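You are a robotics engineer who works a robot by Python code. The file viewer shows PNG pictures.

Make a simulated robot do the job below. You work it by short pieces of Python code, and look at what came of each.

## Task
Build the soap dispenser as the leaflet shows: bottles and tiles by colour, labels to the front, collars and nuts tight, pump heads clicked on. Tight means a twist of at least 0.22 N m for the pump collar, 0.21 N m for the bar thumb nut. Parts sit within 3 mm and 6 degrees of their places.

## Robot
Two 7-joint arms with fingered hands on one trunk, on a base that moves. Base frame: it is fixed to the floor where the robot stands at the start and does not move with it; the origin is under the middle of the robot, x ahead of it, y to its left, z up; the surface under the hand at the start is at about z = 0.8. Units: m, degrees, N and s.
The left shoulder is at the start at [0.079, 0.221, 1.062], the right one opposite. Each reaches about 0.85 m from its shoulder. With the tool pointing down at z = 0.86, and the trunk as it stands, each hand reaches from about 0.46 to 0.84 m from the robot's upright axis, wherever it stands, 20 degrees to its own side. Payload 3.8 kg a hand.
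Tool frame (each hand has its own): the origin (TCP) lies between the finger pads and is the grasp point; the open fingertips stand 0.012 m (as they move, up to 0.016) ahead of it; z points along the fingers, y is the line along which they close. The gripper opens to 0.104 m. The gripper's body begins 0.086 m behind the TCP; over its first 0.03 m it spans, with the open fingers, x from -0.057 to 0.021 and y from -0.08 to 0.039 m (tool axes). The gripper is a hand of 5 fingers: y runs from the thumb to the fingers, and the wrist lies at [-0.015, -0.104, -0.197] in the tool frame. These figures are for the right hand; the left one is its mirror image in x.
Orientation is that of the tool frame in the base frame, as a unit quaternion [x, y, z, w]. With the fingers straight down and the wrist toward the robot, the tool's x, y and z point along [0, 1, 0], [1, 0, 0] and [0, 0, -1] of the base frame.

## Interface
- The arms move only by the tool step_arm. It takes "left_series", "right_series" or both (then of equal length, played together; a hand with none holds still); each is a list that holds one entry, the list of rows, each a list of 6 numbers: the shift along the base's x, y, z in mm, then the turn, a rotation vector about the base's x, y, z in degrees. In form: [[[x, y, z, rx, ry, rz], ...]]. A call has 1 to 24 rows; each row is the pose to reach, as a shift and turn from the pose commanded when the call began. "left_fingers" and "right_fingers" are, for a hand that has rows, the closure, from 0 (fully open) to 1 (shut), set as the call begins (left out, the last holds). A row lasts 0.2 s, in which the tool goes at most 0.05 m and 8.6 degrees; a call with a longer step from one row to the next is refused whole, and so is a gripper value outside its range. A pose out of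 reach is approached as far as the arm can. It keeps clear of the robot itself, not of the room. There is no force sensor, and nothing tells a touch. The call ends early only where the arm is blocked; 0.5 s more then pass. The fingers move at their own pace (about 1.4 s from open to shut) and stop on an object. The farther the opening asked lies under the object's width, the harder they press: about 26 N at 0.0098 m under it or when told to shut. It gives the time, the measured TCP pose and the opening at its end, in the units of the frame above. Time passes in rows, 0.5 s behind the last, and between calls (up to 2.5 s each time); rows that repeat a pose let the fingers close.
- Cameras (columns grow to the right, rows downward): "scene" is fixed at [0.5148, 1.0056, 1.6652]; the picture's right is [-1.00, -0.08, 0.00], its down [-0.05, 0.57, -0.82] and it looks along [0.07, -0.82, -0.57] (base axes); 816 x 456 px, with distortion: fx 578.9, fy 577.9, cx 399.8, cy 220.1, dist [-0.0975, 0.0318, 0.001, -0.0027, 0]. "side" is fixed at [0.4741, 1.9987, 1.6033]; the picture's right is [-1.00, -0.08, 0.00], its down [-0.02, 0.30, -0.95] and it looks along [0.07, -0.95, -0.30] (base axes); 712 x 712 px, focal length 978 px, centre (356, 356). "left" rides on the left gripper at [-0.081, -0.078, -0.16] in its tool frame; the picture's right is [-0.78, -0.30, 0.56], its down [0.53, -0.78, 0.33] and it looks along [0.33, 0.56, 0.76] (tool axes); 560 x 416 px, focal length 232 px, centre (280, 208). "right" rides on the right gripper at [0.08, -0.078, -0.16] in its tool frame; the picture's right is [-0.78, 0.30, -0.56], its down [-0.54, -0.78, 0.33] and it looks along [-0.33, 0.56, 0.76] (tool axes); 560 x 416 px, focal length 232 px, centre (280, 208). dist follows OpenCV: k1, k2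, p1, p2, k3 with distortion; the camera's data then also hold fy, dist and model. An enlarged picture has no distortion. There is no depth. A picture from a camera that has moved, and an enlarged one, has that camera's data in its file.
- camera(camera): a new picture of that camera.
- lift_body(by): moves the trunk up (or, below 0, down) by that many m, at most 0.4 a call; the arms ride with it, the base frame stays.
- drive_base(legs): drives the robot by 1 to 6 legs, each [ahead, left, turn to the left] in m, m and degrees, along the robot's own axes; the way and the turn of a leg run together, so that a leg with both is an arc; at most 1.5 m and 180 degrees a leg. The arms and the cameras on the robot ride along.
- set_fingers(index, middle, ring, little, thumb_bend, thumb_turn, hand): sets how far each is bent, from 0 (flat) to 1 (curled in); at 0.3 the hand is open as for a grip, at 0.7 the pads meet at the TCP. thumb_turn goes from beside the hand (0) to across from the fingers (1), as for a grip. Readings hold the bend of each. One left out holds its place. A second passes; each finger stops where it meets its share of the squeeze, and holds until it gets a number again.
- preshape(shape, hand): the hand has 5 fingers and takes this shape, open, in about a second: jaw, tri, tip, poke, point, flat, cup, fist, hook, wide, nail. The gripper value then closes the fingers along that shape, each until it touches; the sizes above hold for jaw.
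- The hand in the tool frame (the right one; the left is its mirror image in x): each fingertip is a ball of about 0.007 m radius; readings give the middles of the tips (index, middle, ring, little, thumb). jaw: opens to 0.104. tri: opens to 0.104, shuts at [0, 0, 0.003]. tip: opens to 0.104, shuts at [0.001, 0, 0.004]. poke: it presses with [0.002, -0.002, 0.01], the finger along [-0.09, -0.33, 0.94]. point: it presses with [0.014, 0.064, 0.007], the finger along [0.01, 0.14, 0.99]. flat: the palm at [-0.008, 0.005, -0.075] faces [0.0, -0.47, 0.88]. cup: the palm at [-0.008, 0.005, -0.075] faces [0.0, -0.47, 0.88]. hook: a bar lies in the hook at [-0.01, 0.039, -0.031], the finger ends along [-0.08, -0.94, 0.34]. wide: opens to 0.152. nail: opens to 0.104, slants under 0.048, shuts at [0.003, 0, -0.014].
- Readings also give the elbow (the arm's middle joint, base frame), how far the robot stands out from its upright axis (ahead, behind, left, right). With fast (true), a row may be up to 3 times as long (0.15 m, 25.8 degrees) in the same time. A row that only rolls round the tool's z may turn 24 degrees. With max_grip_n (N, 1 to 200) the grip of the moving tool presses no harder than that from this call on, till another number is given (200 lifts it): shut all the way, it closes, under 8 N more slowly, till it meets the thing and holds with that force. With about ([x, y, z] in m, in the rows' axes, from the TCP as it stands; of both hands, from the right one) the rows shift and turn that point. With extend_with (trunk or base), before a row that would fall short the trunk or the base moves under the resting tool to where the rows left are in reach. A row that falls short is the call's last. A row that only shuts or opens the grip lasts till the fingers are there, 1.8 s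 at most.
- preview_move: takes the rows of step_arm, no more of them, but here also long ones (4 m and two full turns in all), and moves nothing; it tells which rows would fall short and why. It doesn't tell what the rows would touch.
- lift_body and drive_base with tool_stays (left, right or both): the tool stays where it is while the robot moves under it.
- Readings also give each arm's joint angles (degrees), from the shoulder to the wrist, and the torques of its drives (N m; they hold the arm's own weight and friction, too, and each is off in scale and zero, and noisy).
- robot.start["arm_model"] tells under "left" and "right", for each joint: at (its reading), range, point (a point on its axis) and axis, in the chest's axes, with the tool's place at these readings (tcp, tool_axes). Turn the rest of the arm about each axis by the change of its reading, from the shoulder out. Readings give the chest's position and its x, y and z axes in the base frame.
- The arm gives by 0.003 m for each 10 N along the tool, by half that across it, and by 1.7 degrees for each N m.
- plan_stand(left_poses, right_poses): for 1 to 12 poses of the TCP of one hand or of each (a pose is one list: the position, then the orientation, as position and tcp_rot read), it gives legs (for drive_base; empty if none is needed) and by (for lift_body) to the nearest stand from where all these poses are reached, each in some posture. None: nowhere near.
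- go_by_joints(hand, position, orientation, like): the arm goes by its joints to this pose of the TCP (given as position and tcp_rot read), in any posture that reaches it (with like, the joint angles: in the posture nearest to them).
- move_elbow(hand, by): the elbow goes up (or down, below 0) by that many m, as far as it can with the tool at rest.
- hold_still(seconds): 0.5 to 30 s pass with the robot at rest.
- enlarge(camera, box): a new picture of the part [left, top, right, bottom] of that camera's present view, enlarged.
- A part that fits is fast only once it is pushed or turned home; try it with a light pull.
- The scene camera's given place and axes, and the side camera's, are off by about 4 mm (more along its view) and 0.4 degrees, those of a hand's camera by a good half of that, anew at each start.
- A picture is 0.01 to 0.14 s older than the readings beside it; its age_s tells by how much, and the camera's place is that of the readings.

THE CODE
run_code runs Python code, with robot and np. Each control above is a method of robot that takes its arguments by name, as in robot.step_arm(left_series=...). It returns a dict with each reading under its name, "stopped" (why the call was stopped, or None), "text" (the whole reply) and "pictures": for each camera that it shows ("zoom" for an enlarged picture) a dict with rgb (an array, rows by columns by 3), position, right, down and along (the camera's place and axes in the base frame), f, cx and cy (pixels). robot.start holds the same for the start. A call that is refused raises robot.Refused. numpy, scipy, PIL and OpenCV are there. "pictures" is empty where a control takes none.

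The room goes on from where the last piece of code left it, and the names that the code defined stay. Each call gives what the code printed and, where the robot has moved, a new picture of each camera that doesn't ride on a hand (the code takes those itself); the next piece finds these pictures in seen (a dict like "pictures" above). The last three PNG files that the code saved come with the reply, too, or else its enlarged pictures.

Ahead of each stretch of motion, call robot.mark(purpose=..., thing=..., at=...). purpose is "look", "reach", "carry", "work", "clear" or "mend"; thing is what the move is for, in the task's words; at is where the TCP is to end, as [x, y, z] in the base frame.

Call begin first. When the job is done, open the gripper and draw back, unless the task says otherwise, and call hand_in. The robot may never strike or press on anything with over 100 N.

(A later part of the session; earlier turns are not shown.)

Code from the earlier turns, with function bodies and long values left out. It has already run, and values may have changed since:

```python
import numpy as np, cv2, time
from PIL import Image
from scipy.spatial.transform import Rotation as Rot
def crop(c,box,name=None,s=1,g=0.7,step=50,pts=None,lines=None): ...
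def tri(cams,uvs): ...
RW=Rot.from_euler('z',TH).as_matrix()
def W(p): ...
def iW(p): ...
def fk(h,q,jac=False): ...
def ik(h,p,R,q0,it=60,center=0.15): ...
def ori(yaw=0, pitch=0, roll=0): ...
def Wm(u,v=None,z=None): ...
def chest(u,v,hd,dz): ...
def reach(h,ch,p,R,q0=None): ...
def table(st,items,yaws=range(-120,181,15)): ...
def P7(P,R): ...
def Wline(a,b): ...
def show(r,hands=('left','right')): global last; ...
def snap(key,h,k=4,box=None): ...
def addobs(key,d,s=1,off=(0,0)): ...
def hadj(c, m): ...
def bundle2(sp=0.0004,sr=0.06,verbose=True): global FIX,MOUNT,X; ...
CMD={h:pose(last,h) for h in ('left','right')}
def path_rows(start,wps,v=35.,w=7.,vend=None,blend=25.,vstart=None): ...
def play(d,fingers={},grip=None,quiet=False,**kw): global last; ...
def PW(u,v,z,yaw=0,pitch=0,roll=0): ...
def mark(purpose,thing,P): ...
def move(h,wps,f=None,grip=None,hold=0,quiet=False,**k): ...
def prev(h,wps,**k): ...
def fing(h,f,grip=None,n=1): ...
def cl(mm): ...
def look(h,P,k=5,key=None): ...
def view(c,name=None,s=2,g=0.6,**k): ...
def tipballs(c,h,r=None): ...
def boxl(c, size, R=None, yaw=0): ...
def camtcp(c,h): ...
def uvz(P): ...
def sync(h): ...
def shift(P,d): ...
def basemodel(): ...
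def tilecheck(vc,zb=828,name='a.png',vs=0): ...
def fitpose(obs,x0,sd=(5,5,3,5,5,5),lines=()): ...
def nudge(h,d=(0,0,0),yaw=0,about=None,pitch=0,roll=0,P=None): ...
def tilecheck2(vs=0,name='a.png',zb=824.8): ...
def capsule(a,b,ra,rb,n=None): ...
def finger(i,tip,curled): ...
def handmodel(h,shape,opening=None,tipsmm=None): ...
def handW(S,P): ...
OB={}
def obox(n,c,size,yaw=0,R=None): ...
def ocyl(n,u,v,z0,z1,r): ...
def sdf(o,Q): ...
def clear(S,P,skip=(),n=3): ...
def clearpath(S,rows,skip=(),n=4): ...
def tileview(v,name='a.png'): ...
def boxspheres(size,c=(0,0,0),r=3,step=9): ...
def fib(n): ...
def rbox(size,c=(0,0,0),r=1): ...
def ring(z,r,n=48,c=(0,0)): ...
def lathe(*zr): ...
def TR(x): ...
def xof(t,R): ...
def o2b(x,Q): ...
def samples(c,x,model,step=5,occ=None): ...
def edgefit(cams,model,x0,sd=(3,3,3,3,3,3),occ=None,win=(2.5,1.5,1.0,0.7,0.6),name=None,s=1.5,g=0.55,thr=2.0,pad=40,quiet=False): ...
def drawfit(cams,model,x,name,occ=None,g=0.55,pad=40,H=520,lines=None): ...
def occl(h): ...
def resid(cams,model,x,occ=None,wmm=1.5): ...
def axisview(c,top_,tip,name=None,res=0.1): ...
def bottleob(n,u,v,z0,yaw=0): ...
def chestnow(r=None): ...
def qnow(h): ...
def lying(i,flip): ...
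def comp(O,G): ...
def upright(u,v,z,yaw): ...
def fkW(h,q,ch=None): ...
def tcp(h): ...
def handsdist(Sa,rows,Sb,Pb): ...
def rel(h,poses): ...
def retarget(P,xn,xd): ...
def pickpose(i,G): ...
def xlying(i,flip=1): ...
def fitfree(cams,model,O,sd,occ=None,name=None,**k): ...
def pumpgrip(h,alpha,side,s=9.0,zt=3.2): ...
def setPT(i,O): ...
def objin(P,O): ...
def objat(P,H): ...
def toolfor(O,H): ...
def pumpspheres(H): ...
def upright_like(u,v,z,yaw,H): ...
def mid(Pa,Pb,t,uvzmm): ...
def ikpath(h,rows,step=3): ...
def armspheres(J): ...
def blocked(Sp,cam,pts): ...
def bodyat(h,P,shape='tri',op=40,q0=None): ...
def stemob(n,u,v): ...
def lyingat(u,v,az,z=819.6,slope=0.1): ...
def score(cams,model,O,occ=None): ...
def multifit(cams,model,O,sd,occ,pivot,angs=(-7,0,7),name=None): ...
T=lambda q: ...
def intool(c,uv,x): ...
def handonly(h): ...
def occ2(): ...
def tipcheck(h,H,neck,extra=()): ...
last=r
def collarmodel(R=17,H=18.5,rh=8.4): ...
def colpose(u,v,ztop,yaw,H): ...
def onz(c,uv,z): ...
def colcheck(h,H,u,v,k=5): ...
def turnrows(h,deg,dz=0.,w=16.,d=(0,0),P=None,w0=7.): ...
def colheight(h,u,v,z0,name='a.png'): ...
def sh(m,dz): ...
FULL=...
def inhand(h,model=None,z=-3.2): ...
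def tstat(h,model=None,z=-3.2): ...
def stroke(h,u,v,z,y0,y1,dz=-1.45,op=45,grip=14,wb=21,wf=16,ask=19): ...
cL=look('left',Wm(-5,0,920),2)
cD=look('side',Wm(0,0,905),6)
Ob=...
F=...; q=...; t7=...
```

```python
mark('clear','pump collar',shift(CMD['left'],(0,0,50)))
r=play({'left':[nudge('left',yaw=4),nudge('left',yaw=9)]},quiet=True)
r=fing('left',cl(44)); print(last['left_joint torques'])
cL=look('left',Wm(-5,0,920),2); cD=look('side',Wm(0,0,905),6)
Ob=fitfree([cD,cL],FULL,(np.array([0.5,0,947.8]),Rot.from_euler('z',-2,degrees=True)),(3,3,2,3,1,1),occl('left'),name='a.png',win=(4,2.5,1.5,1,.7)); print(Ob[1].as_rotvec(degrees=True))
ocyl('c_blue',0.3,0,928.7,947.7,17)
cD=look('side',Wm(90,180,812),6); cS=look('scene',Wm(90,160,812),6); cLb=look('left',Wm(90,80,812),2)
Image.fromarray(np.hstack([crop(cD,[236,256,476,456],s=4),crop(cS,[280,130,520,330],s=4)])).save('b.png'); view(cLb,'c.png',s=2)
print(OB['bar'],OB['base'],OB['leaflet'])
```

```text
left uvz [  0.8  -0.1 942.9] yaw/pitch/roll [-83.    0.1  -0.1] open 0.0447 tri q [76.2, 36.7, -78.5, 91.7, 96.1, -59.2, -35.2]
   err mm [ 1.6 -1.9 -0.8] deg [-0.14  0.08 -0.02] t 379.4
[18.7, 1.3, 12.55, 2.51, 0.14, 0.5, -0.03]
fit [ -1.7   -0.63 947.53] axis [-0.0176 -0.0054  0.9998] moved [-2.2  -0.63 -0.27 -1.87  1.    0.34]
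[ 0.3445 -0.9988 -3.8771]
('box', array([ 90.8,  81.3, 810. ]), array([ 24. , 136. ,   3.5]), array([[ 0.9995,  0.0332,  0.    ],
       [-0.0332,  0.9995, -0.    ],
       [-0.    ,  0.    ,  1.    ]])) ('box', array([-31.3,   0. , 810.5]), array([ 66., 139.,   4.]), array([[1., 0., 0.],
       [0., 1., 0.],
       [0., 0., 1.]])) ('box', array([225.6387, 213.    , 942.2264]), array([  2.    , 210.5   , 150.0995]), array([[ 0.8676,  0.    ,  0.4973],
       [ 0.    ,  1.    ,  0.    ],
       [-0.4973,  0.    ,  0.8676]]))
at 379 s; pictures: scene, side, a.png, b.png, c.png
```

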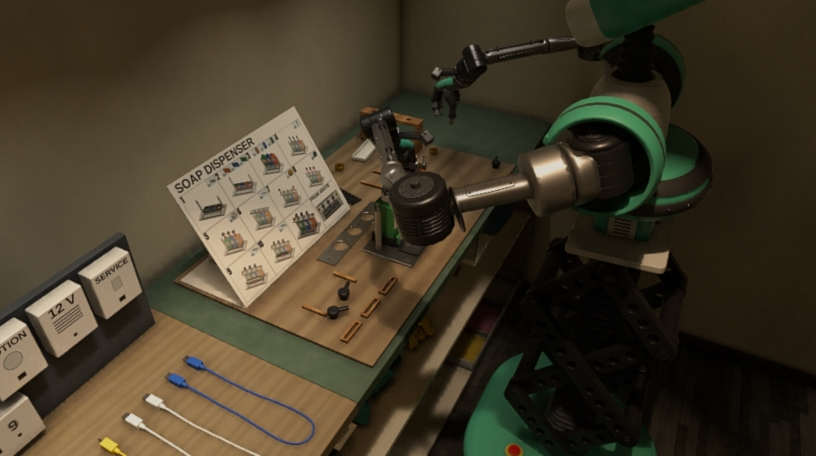

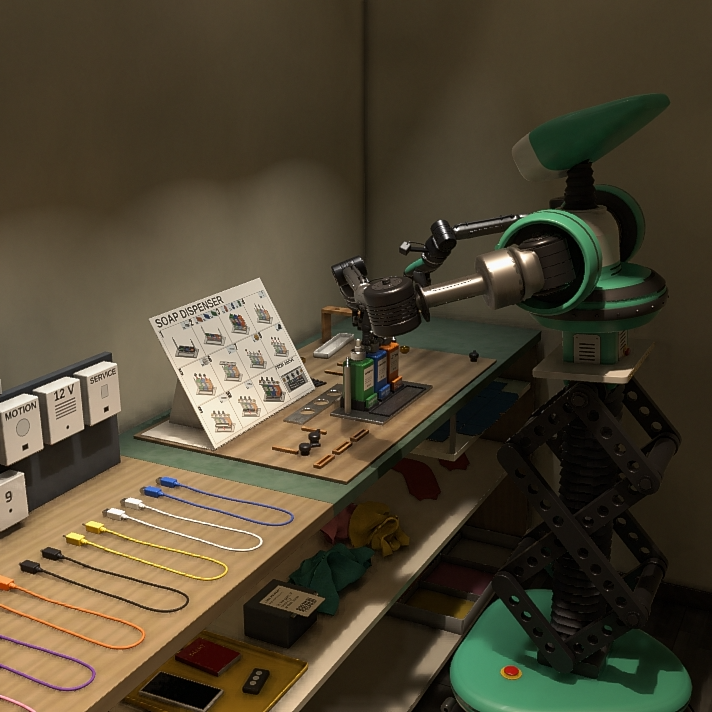

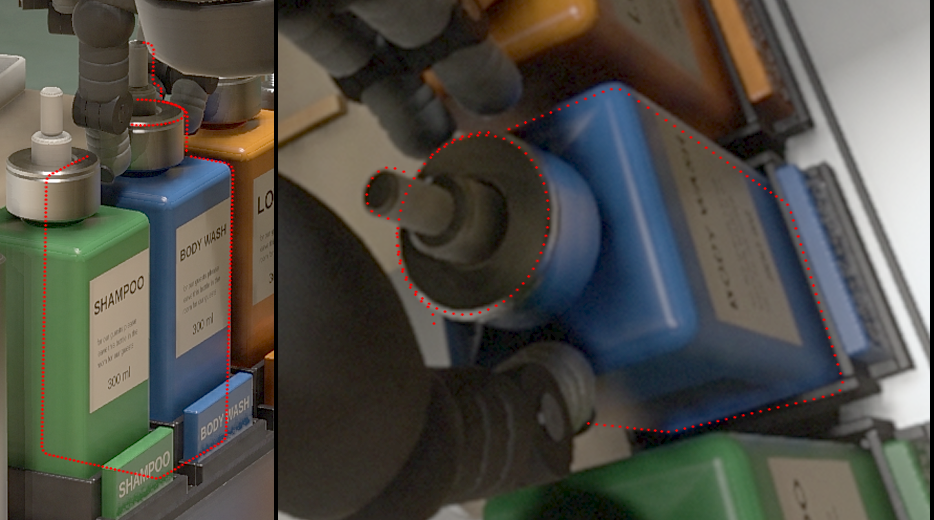

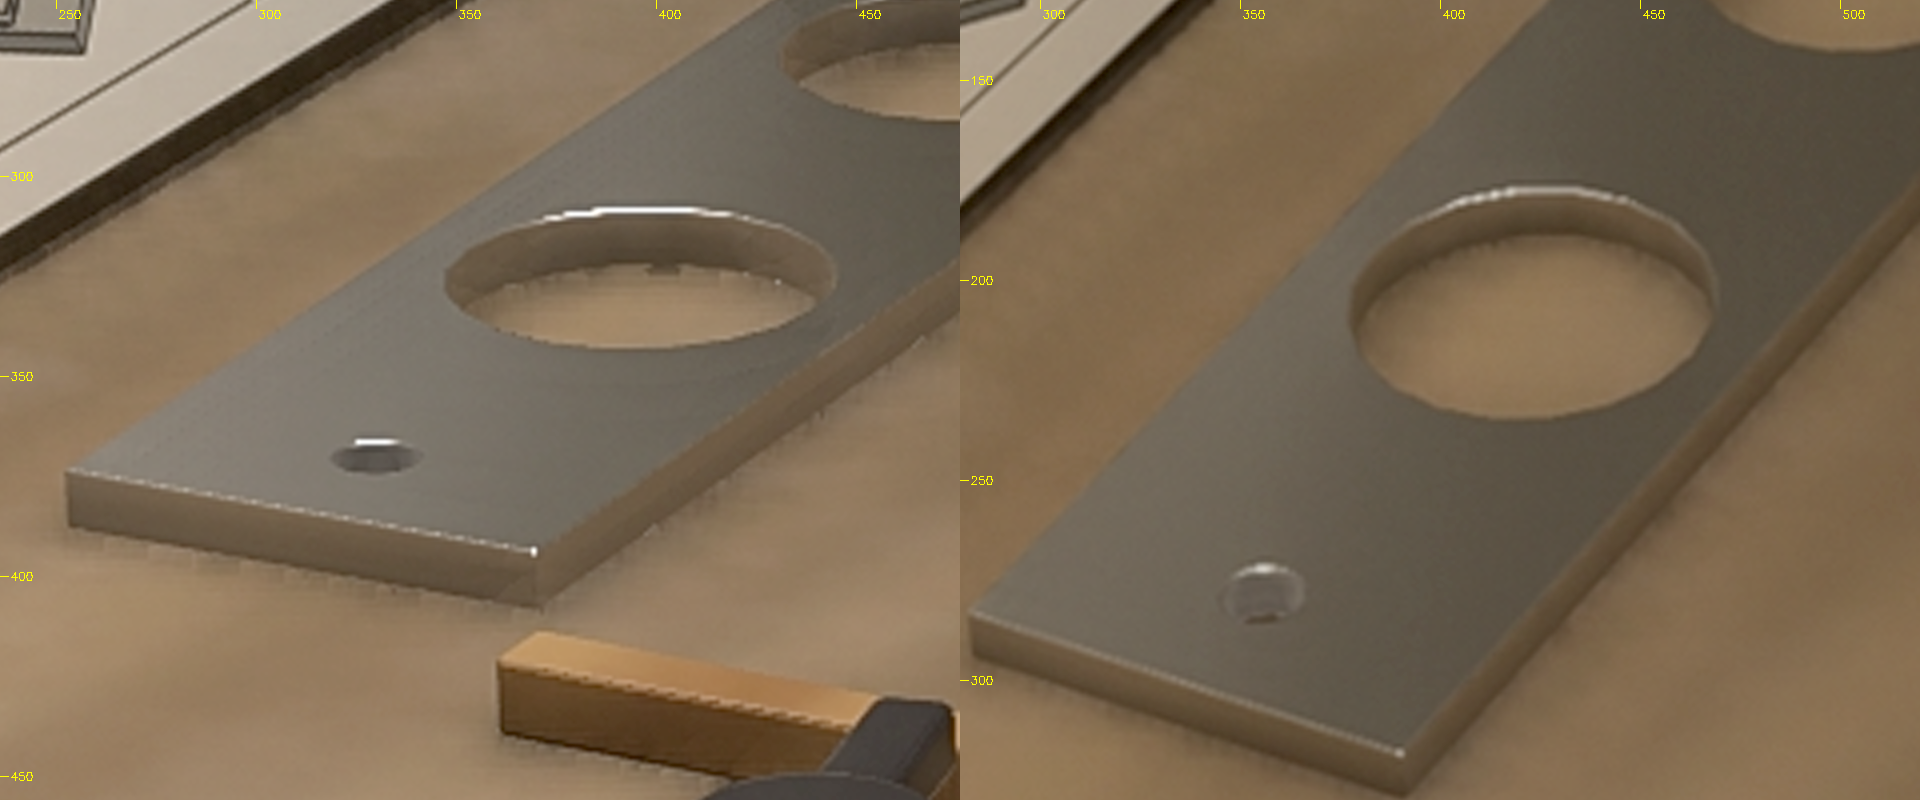

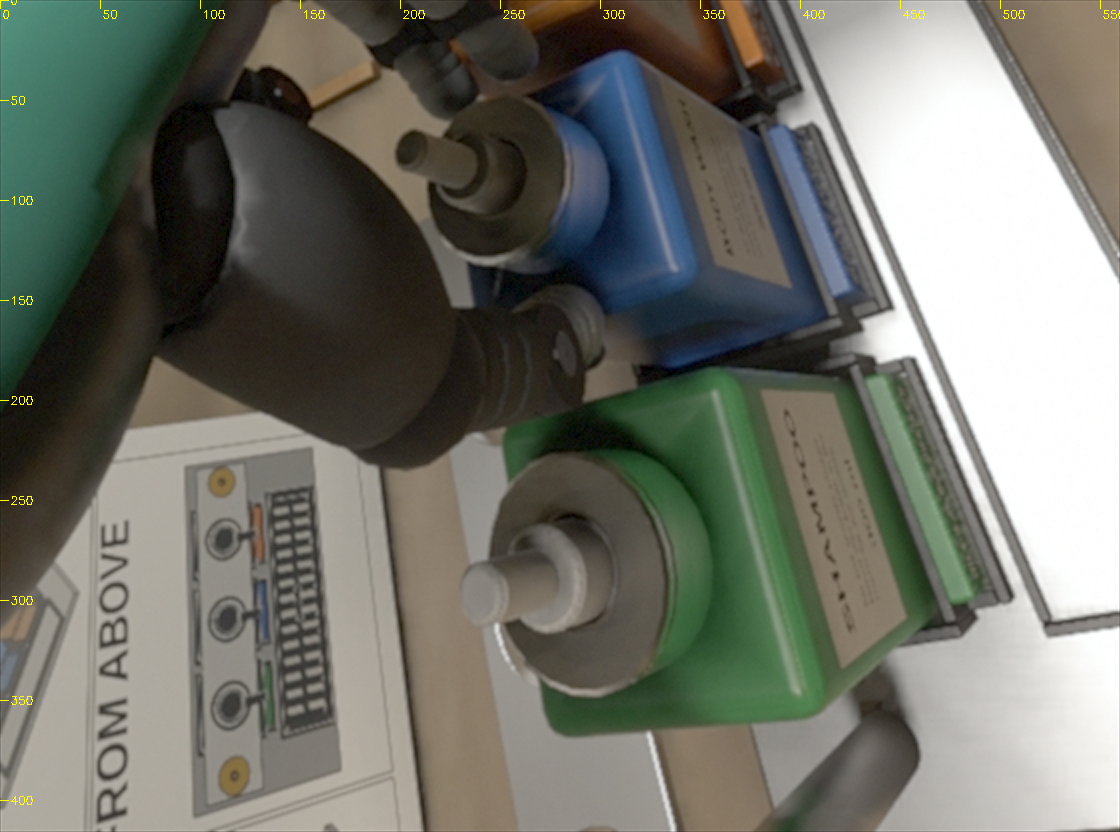

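```python
Sh=handmodel('left','tri',58)
for yaw in (-1.9,-181.9):
    for dv in (0,20,40):
        print(yaw,dv,clear(Sh,PW(90.8-0.033*dv,81.3+dv,820,yaw),skip=('board','bar'),n=3))
def chain(h,ch,poses,q=None):
    q=qnow(h) if q is None else q; out=[]
    for P in poses:
        q,e,m,J=reach(h,ch,P[0],P[1],q); out.append((round(e*1000,1),round(m),np.round(np.degrees(q)).astype(int).tolist()))
    return out
poses=[PW(0,0,1000,-120),PW(40,40,990,-150),PW(90.8,81.3,900,-181.9),PW(90.8,81.3,820,-181.9),PW(60,50,995,-181),PW(0,0,995,-180),PW(0,0,940,-180)]
for o in chain('left',chestnow(),poses): print(o)
print(robot.preview_move(left_series=[rel('left',poses)])['text'][:600])
pl=lambda P: [float(a) for a in np.r_[P[0],P[1].as_quat()]]
print(robot.plan_stand(left_poses=[pl(P) for P in poses[3:]])['text'][:400])
```

```text
-1.9 0 [(-5.7, 'p_bluec', (-88, -86, -170)), (-2.1, 'c_green', (15, -61, -140)), (-1.4, 'p_greenc', (15, -80, -165))]
-1.9 20 [(-1.7, 'studL', (15, -66, -146)), (-1.0, 'p_bluec', (-88, -86, -170)), (7.5, 'postL', (15, -57, -134))]
-1.9 40 [(2.5, 'studL', (15, -66, -146)), (10.2, 'postL', (15, -57, -134)), (10.6, 'p_greenc', (-88, -86, -170))]
-181.9 0 [(1.9, 'b_green', (8, 53, -33)), (3.6, 'pockets', (8, 50, -25)), (10.8, 'base', (8, 39, -1))]
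-181.9 20 [(1.2, 'b_green', (8, 53, -33)), (3.1, 'pockets', (8, 50, -25)), (10.1, 'base', (8, 39, -1))]
-181.9 40 [(9.5, 'base', (8, 39, -1)), (10.2, 'pockets', (8, 50, -25)), (13.7, 'b_green', (8, 53, -33))]
(np.float64(0.0), 29, [83, 24, -75, 72, 112, -86, -74])
(np.float64(0.0), 7, [89, 7, -84, 36, 115, -108, -117])
(np.float64(47.6), 0, [86, -11, -93, 2, 99, -114, -168])
(np.float64(62.6), 0, [79, -11, -92, 2, 96, -107, -169])
(np.float64(42.5), 0, [93, -14, -92, 2, 103, -115, -162])
(np.float64(91.8), 0, [92, -23, -89, 2, 97, -115, -169])
(np.float64(70.6), 0, [88, -23, -84, 2, 91, -115, -167])
left hand would fall short: row 3, 4, 5 (row 3: joint 6 at its end (1 is at the shoulder); short by 0.092 m and 26.0 degrees; another posture of the arm reaches the last pose; with extend_with the robot looks for a place from which the rows are in reach)
left fingertips at the last pose, as now bent (base frame): [[0.584, -0.155, 0.938], [0.577, -0.171, 0.937], [0.603, -0.199, 0.998], [0.601, -0.21, 1.005], [0.635, -0.185, 0.938]]
legs: [[0.075, 0.0, 0.0], [0.0, 0.0, -15.0]]
by: -0.2
at 379 s; pictures: scene, side
```

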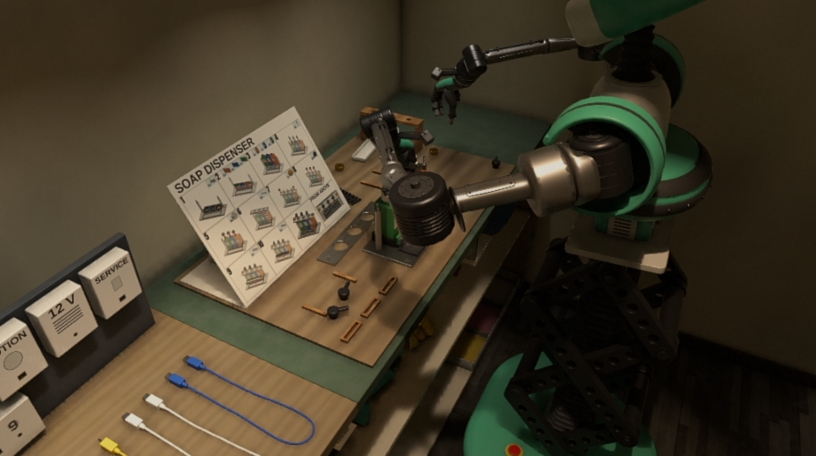

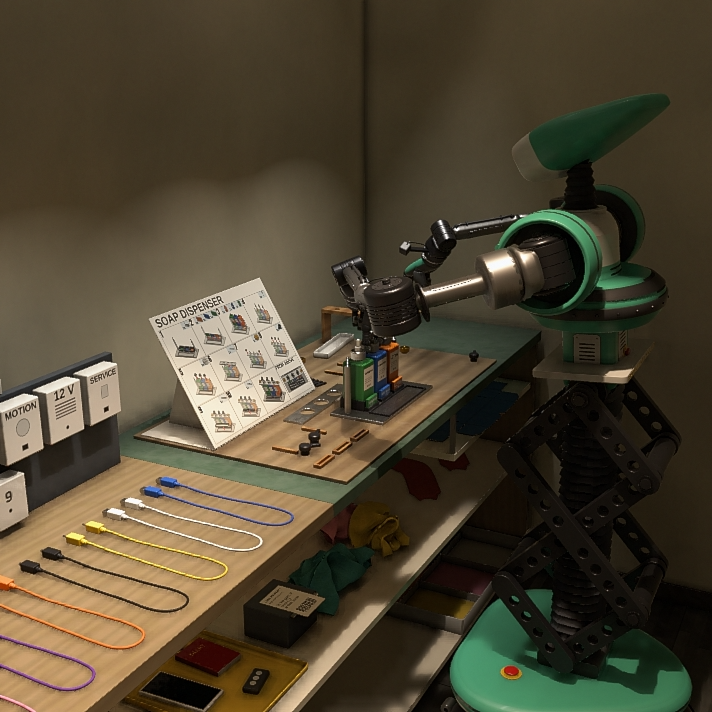

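```python
def barmodel(L=272,Wd=48,T=6,rh=19.2,rs=4.3,sides=True):
    cs=[ring(0,rh,64,(0,v)) for v in (-68.4,0,68.4)]+[ring(0,rs,24,(0,v)) for v in (-120.2,120.2)]
    return dict(pieces=[rbox((Wd,L,T),(0,0,-T/2),0.4)],curves=cs)
BAR=barmodel()
cS=look('scene',Wm(90,100,812),4); cD=look('side',Wm(90,100,812),6)
BARL=dict(curves=[ring(0,19.2,64,(0,v)) for v in (0,68.4)]+[ring(0,4.3,24,(0,120.2)),np.array([[24,-100,0],[24,136,0],[-24,136,0],[-24,30,0]])])
xb=edgefit([cS,cD],BARL,(90.8,81.3,813.6,-1.9,0,0),(2,2,.3,1,.001,.001),None,name='a.png')
yb=xb[3]; e=np.array([-np.sin(np.radians(yb)),np.cos(np.radians(yb))])
pg=xb[:2]+e*(190-xb[1]); print(pg)
obox('strip1',(20,242,811.5),(60,9,8)); obox('strip2',(20,361,811.5),(60,9,8))
gE=PW(pg[0],pg[1],823,yb,2)
c0=CMD['left']; wps=[shift(c0,(0,0,52)),mid(c0,gE,0.6,(50,120,1010)),mid(c0,gE,1,(pg[0],pg[1]+8,935)),shift(gE,(0,0,40)),gE]
rows=path_rows(c0,wps,vend=4); Sh=handmodel('left','tri',60)
print(len(rows),clearpath(handmodel('left','tri',46),rows[:3]),clearpath(Sh,rows[2:],skip=('board','bar'),n=5)); prev('left',wps)
drag=[shift(gE,(8*t,112*t,3)) for t in np.linspace(0,1,12)]; print(clearpath(handmodel('left','tri',48),drag,skip=('board','bar')))
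```

```text
fit [ 92.03  80.1  813.13   1.73   0.    -0.  ] sd [0.1  0.15 0.08 0.04 0.   0.  ] n [236, 333]
[ 88.7178 189.9501]
19 [(9.1, 'c_blue', (8, 28, 5), 0), (12.7, 'p_bluec', (-9, 29, 5), 2), (12.8, 'p_blueb', (8, 28, 5), 0), (13.6, 'p_bluea', (8, 28, 5), 0)] [(9.3, 'p_greenc', (-88, -86, -170), 16), (16.4, 'p_bluec', (-9, 36, 5), 0), (17.1, 'leaflet', (-9, 36, 5), 16), (17.9, 'p_greenb', (-88, -86, -170), 16), (22.5, 'c_green', (-88, -86, -170), 16)]
every row is in reach
left fingertips at the last pose, as now bent (base frame): [[0.787, -0.05, 0.822], [0.793, -0.035, 0.821], [0.764, -0.006, 0.881], [0.766, 0.005, 0.887], [0.735, -0.022, 0.82]]
[(5.5, 'strip1', (0, -30, 5), 5), (11.0, 'p_greenc', (-88, -86, -170), 0), (16.0, 'leaflet', (8, 38, -8), 11), (20.4, 'p_greenb', (-88, -86, -170), 0)]
at 379 s; pictures: scene, side, a.png
```

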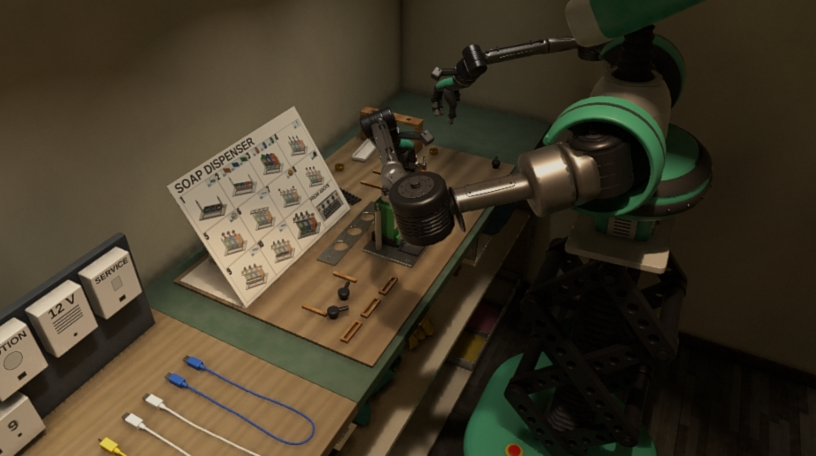

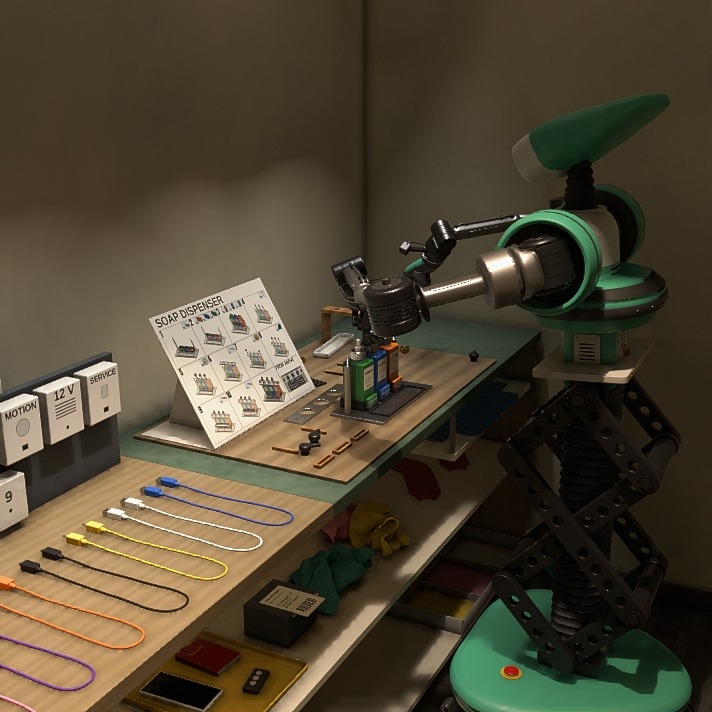

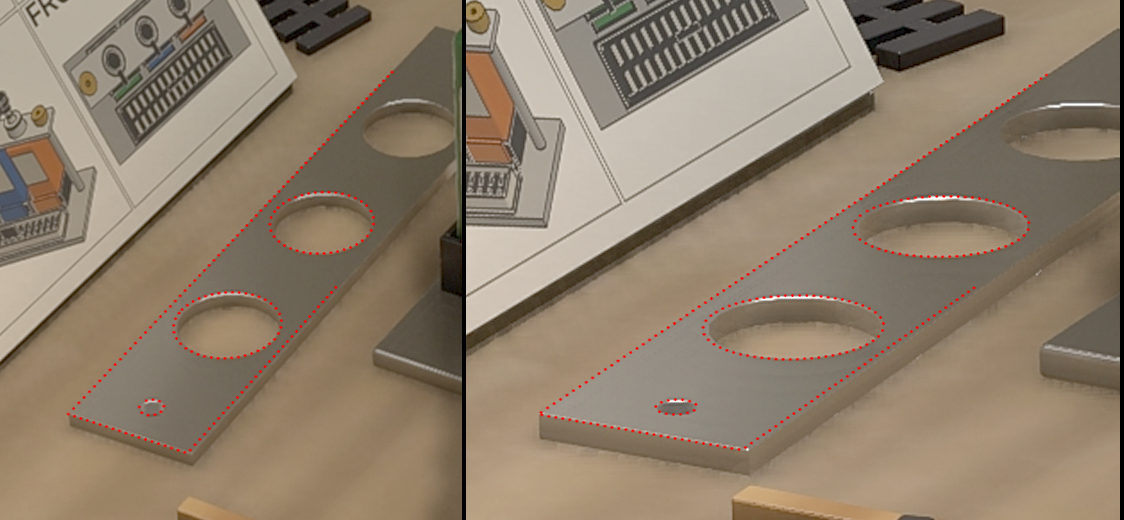

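```python
obox('bar',(92,80.1,810.3),(48,272,6),1.73)
pg=xb[:2]+e*(194-xb[1]); gE=PW(pg[0],pg[1]+0.5,821.5,yb,2)
wps=[shift(c0,(0,0,52)),mid(c0,gE,0.6,(50,120,1010)),mid(c0,gE,1,(pg[0],pg[1]+8,935)),shift(gE,(0,0,40)),gE]
rows=path_rows(c0,wps,vend=3); print(len(rows))
mark('reach','bar',gE)
r=play({'left':rows[:5]},quiet=True)
r=play({'left':rows[5:]},{'left':cl(62)})
print(uvz(tcp('left')),last['left_fingertips'],last['left_joint torques'])
cS=look('scene',Wm(pg[0],pg[1],815),6); cD=look('side',Wm(pg[0],pg[1],815),6); cL=look('left',Wm(pg[0],pg[1],812),3)
crop(cD,[226,266,486,426],'a.png',s=6); crop(cS,[278,140,538,300],'b.png',s=5); view(cL,'c.png',s=2)
```

```text
19
left uvz [ 87.6 192.5 824.4] yaw/pitch/roll [ 1.5  2.1 -0.2] open 0.0598 tri q [66.8, 49.4, -86.2, 91.5, 35.3, -49.9, 63.5]
   err mm [-1.  -1.9  2.9] deg [-0.18 -0.1  -0.19] t 384.5
[ 86.94 192.84 823.48   1.56   2.07  -0.12] [[-0.0081, 0.038, 0.0025], [0.0092, 0.0384, 0.0043], [0.0254, -0.0071, -0.0546], [0.0374, -0.0074, -0.0617], [0.0007, -0.039, 0.0033]] [17.19, 3.14, 11.83, 2.66, -0.46, 0.31, -0.04]
at 385 s; pictures: scene, side, a.png, b.png, c.png
```

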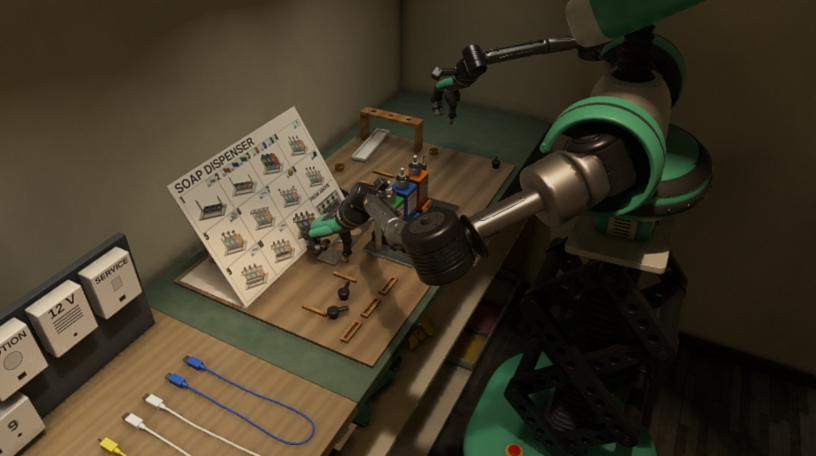

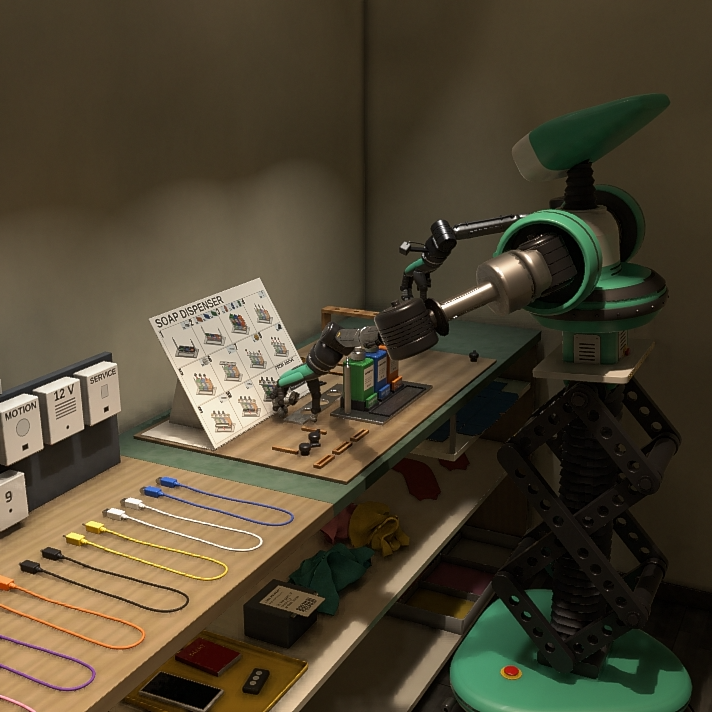

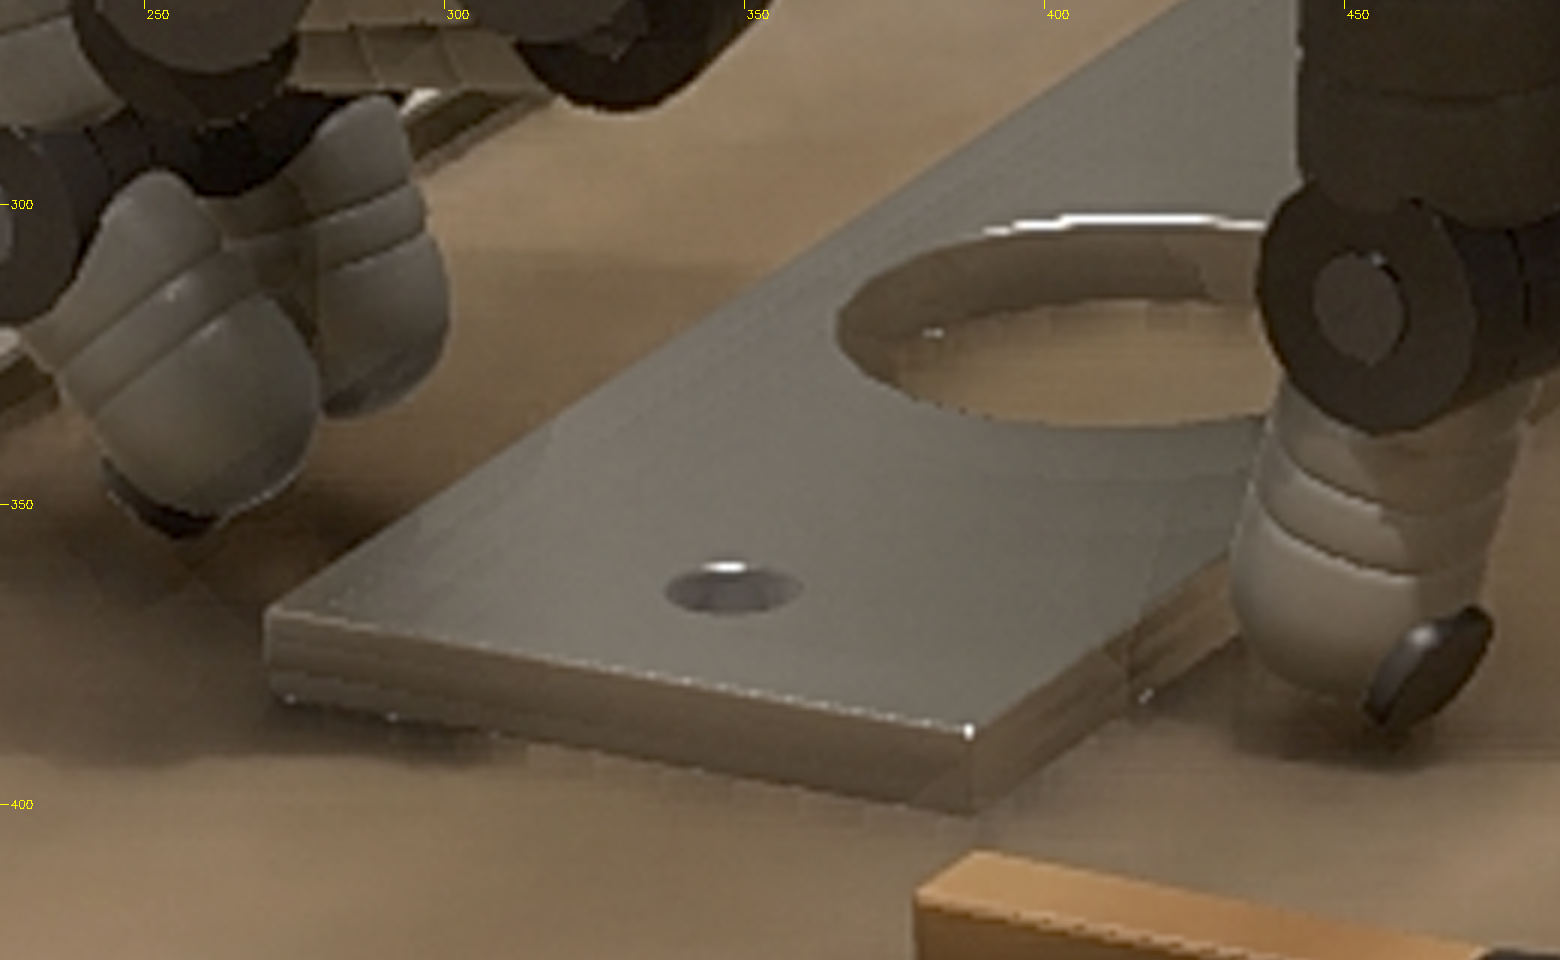

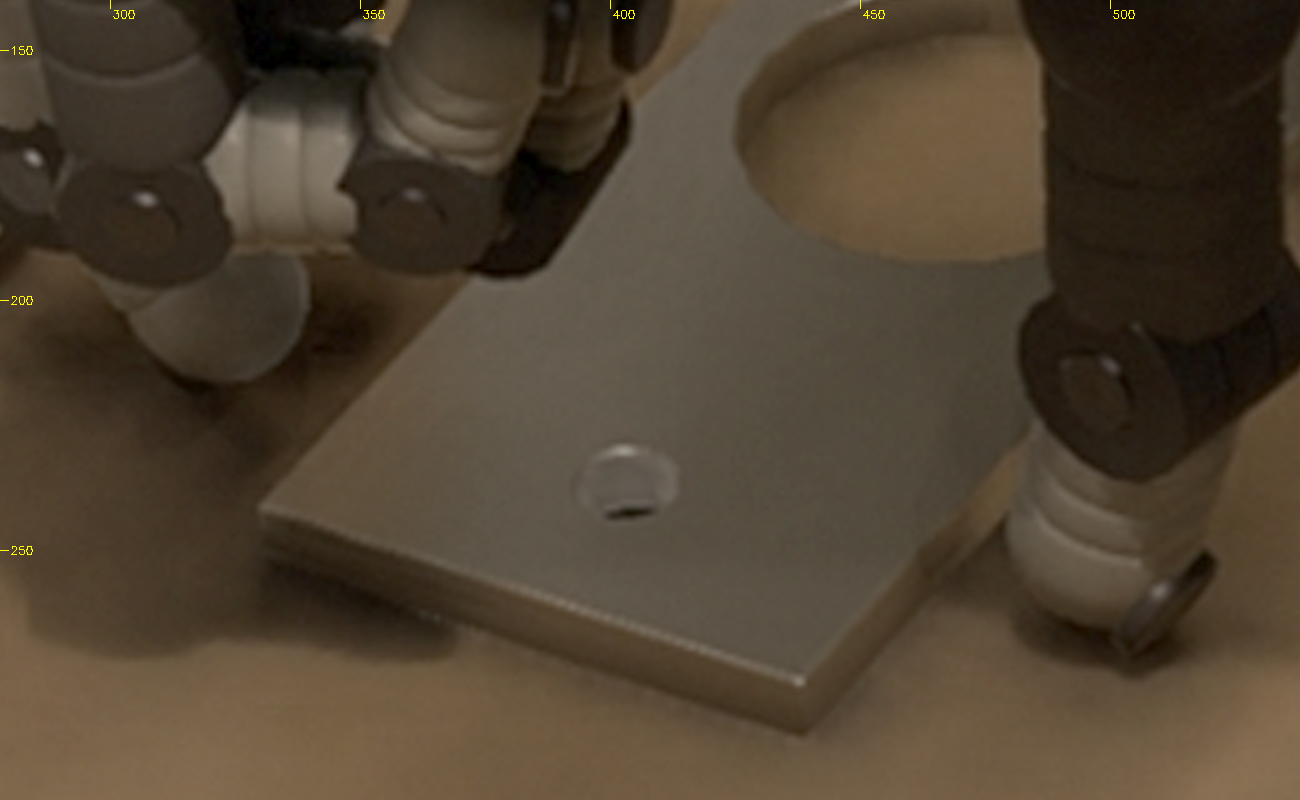

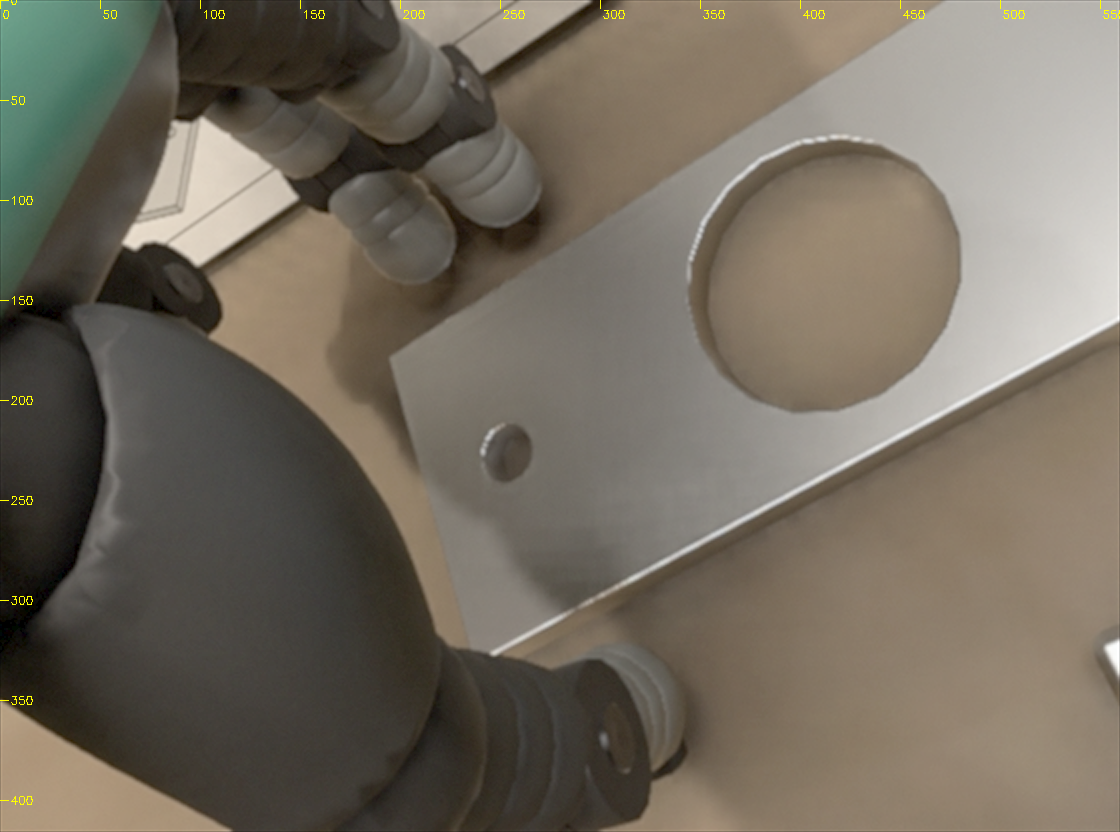

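```python
Pt=tcp('left')
def intoolL(p): return np.round(Pt[1].inv().apply(p-Pt[0])*1000,1)
pt=tri([cD,cS,cL],[np.array([456.7,387.]),np.array([504,271.3]),np.array([338,384.])]); print('thumb nail',np.round(iW(pt)*1000,1),intoolL(pt))
pt=tri([cD,cS],[np.array([456.7,387.]),np.array([504,271.3])]); print('thumb nail',np.round(iW(pt)*1000,1),intoolL(pt))
pf=tri([cD,cS],[np.array([256,355.5]),np.array([320.5,218.5])]); print('finger nail',np.round(iW(pf)*1000,1),intoolL(pf))
for n,uv in (('thumb',((450,364.5),(496,248),(318,345))),('mid',((260,334),(323,199),(200,114)))):
    p=tri([cD,cS,cL],[np.array(a,float) for a in uv]); print(n,np.round(iW(p)*1000,1),intoolL(p))
pc=tri([cD,cS],[np.array([387,401.5]),np.array([439,287])]); print('bar corner bottom',np.round(iW(pc)*1000,1))
pc=tri([cD,cS],[np.array([387.3,388]),np.array([437.6,276.6])]); print('bar corner top',np.round(iW(pc)*1000,1))
for n,v in (('thumb nail',194),('finger nail',202)):
    uv=(456.7,387.) if n[0]=='t' else (256,355.5); d=RW.T@cD.ray(np.array(uv)); o=iW(cD.pos)*1000; print(n,np.round(o+d*((v-1.2)-o[1])/d[1],1))
```

```text
thumb nail [ 43.5 194.2 808.3] [  2.6 -43.9  13.6]
thumb nail [ 42.8 198.4 811.3] [  6.7 -44.4  10.6]
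finger nail [124.8 204.9 811.7] [11.  37.7 13.1]
thumb [ 49.6 191.2 815.8] [ -0.6 -37.6   6.3]
mid [124.4 203.  820.5] [ 9.2 37.6  4.3]
bar corner bottom [ 62.8 214.7 807.8]
bar corner top [ 62.6 215.  813.3]
thumb nail [ 46.  192.8 808.8]
finger nail [127.8 200.8 809.9]
at 385 s; pictures: none, as the robot has not moved
```

```python
T0=np.array(last['left_joint torques'])
gE=PW(pg[0]+0.5,pg[1]+0.5,819.3,yb,-0.3)
r=play({'left':[mid(CMD['left'],gE,0.6,uvz(gE)[:3]+[0,0,0.8]),gE]},{'left':cl(56)},quiet=True); print(uvz(tcp('left')),np.array(last['left_joint torques'])-T0)
r=fing('left',cl(34),grip=16)
print(uvz(tcp('left')),last['left_fingertips'],np.array(last['left_joint torques'])-T0)
cS=look('scene',Wm(pg[0],pg[1],815),6); cD=look('side',Wm(pg[0],pg[1],815),6); cL=look('left',Wm(pg[0],pg[1],812),3)
crop(cD,[226,266,486,426],'a.png',s=6); view(cL,'c.png',s=2)
```

```text
[ 88.55 193.87 820.47   1.82   0.01  -0.19] [-0.45 -0.11 -0.27 -0.23 -0.06  0.06  0.05]
left uvz [ 88.1 193.5 821.4] yaw/pitch/roll [ 1.8  0.1 -0.2] open 0.0447 tri q [67.4, 48.2, -86.2, 89.4, 38.6, -50.5, 61.2]
   err mm [-1.  -0.9  2.1] deg [-0.21 -0.43  0.06] t 386.4
[ 88.17 193.25 821.43   1.79   0.08  -0.2 ] [[-0.0081, 0.0301, 0.0041], [0.0097, 0.0301, 0.0028], [0.0252, -0.0075, -0.0593], [0.0366, -0.0074, -0.0646], [-0.0002, -0.0304, 0.0027]] [-0.78 -0.13 -1.26 -0.5   0.1  -0.12 -0.01]
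at 386 s; pictures: scene, side, a.png, c.png
```

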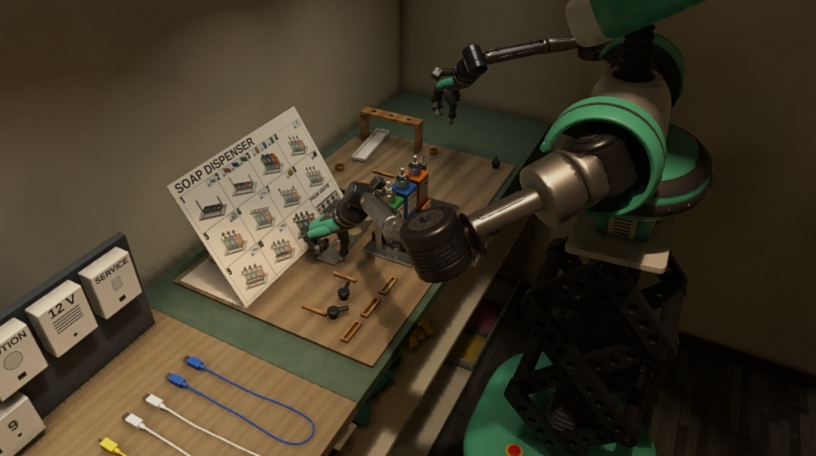

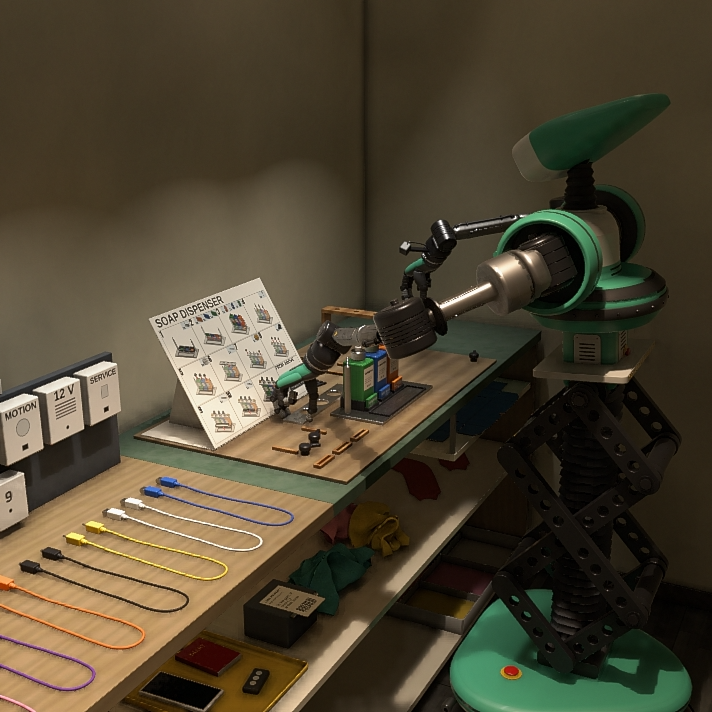

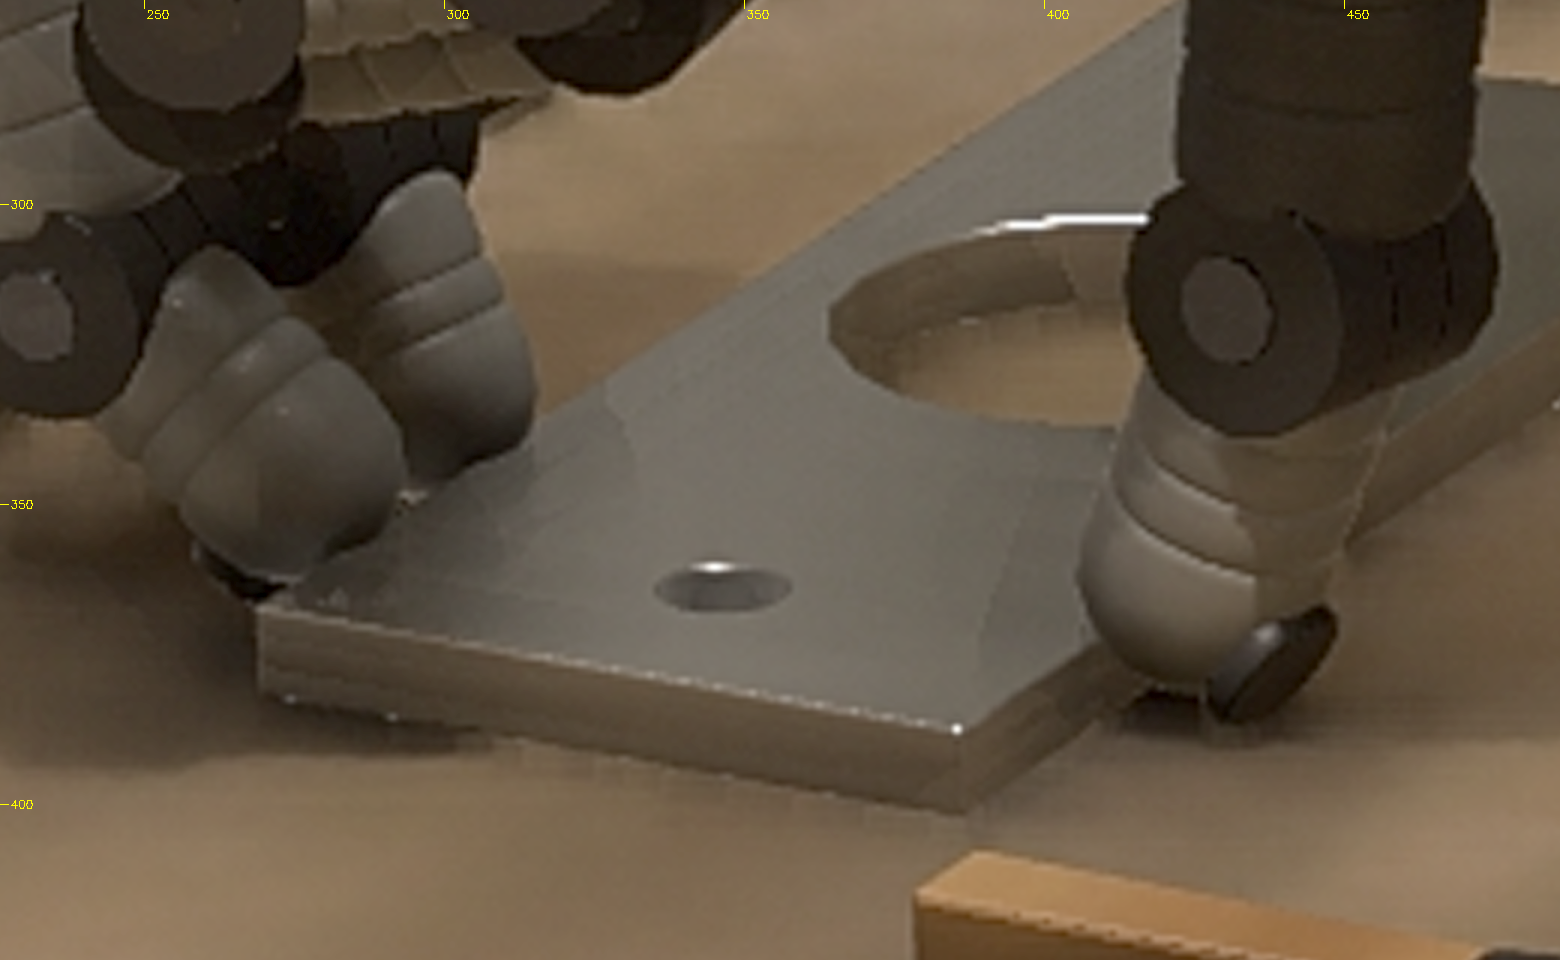

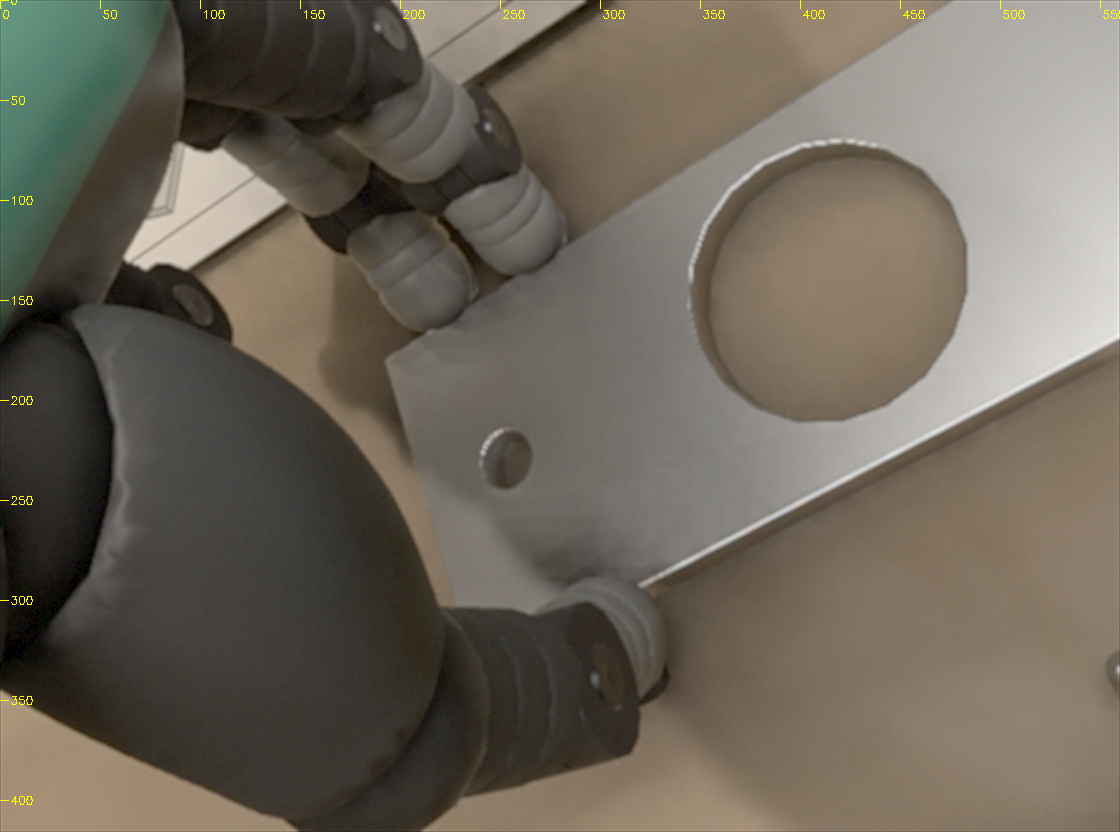

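```python
gE=CMD['left']; gD=shift(gE,(6,114,7.5))
mark('carry','bar',gD)
T1=np.array(last['left_joint torques'])
r=play({'left':[shift(gE,(0,0,3)),shift(gE,(0.5,1,6)),shift(gE,(1.5,6,7.5)),shift(gE,(3,15,7.5))]})
print(last['left_fingertips'],np.array(last['left_joint torques'])-T0)
cD=look('side',Wm(pg[0],pg[1]+15,815),6); crop(cD,[226,266,486,426],'a.png',s=6)
```

```text
left uvz [ 92.7 210.  827.4] yaw/pitch/roll [ 1.8  0.  -0.2] open 0.0341 tri q [69.4, 49.9, -87.7, 89.1, 41.1, -49.1, 59.6]
   err mm [0.6 0.5 0.6] deg [-0.15 -0.33  0.06] t 387.7
[[-0.0074, 0.0244, 0.0038], [0.0088, 0.0244, 0.0036], [0.0252, -0.0071, -0.0553], [0.0353, -0.0084, -0.0619], [-0.0001, -0.0243, 0.0034]] [ 0.53 -0.01  0.26 -0.28  0.   -0.02  0.02]
at 388 s; pictures: scene, side, a.png
```

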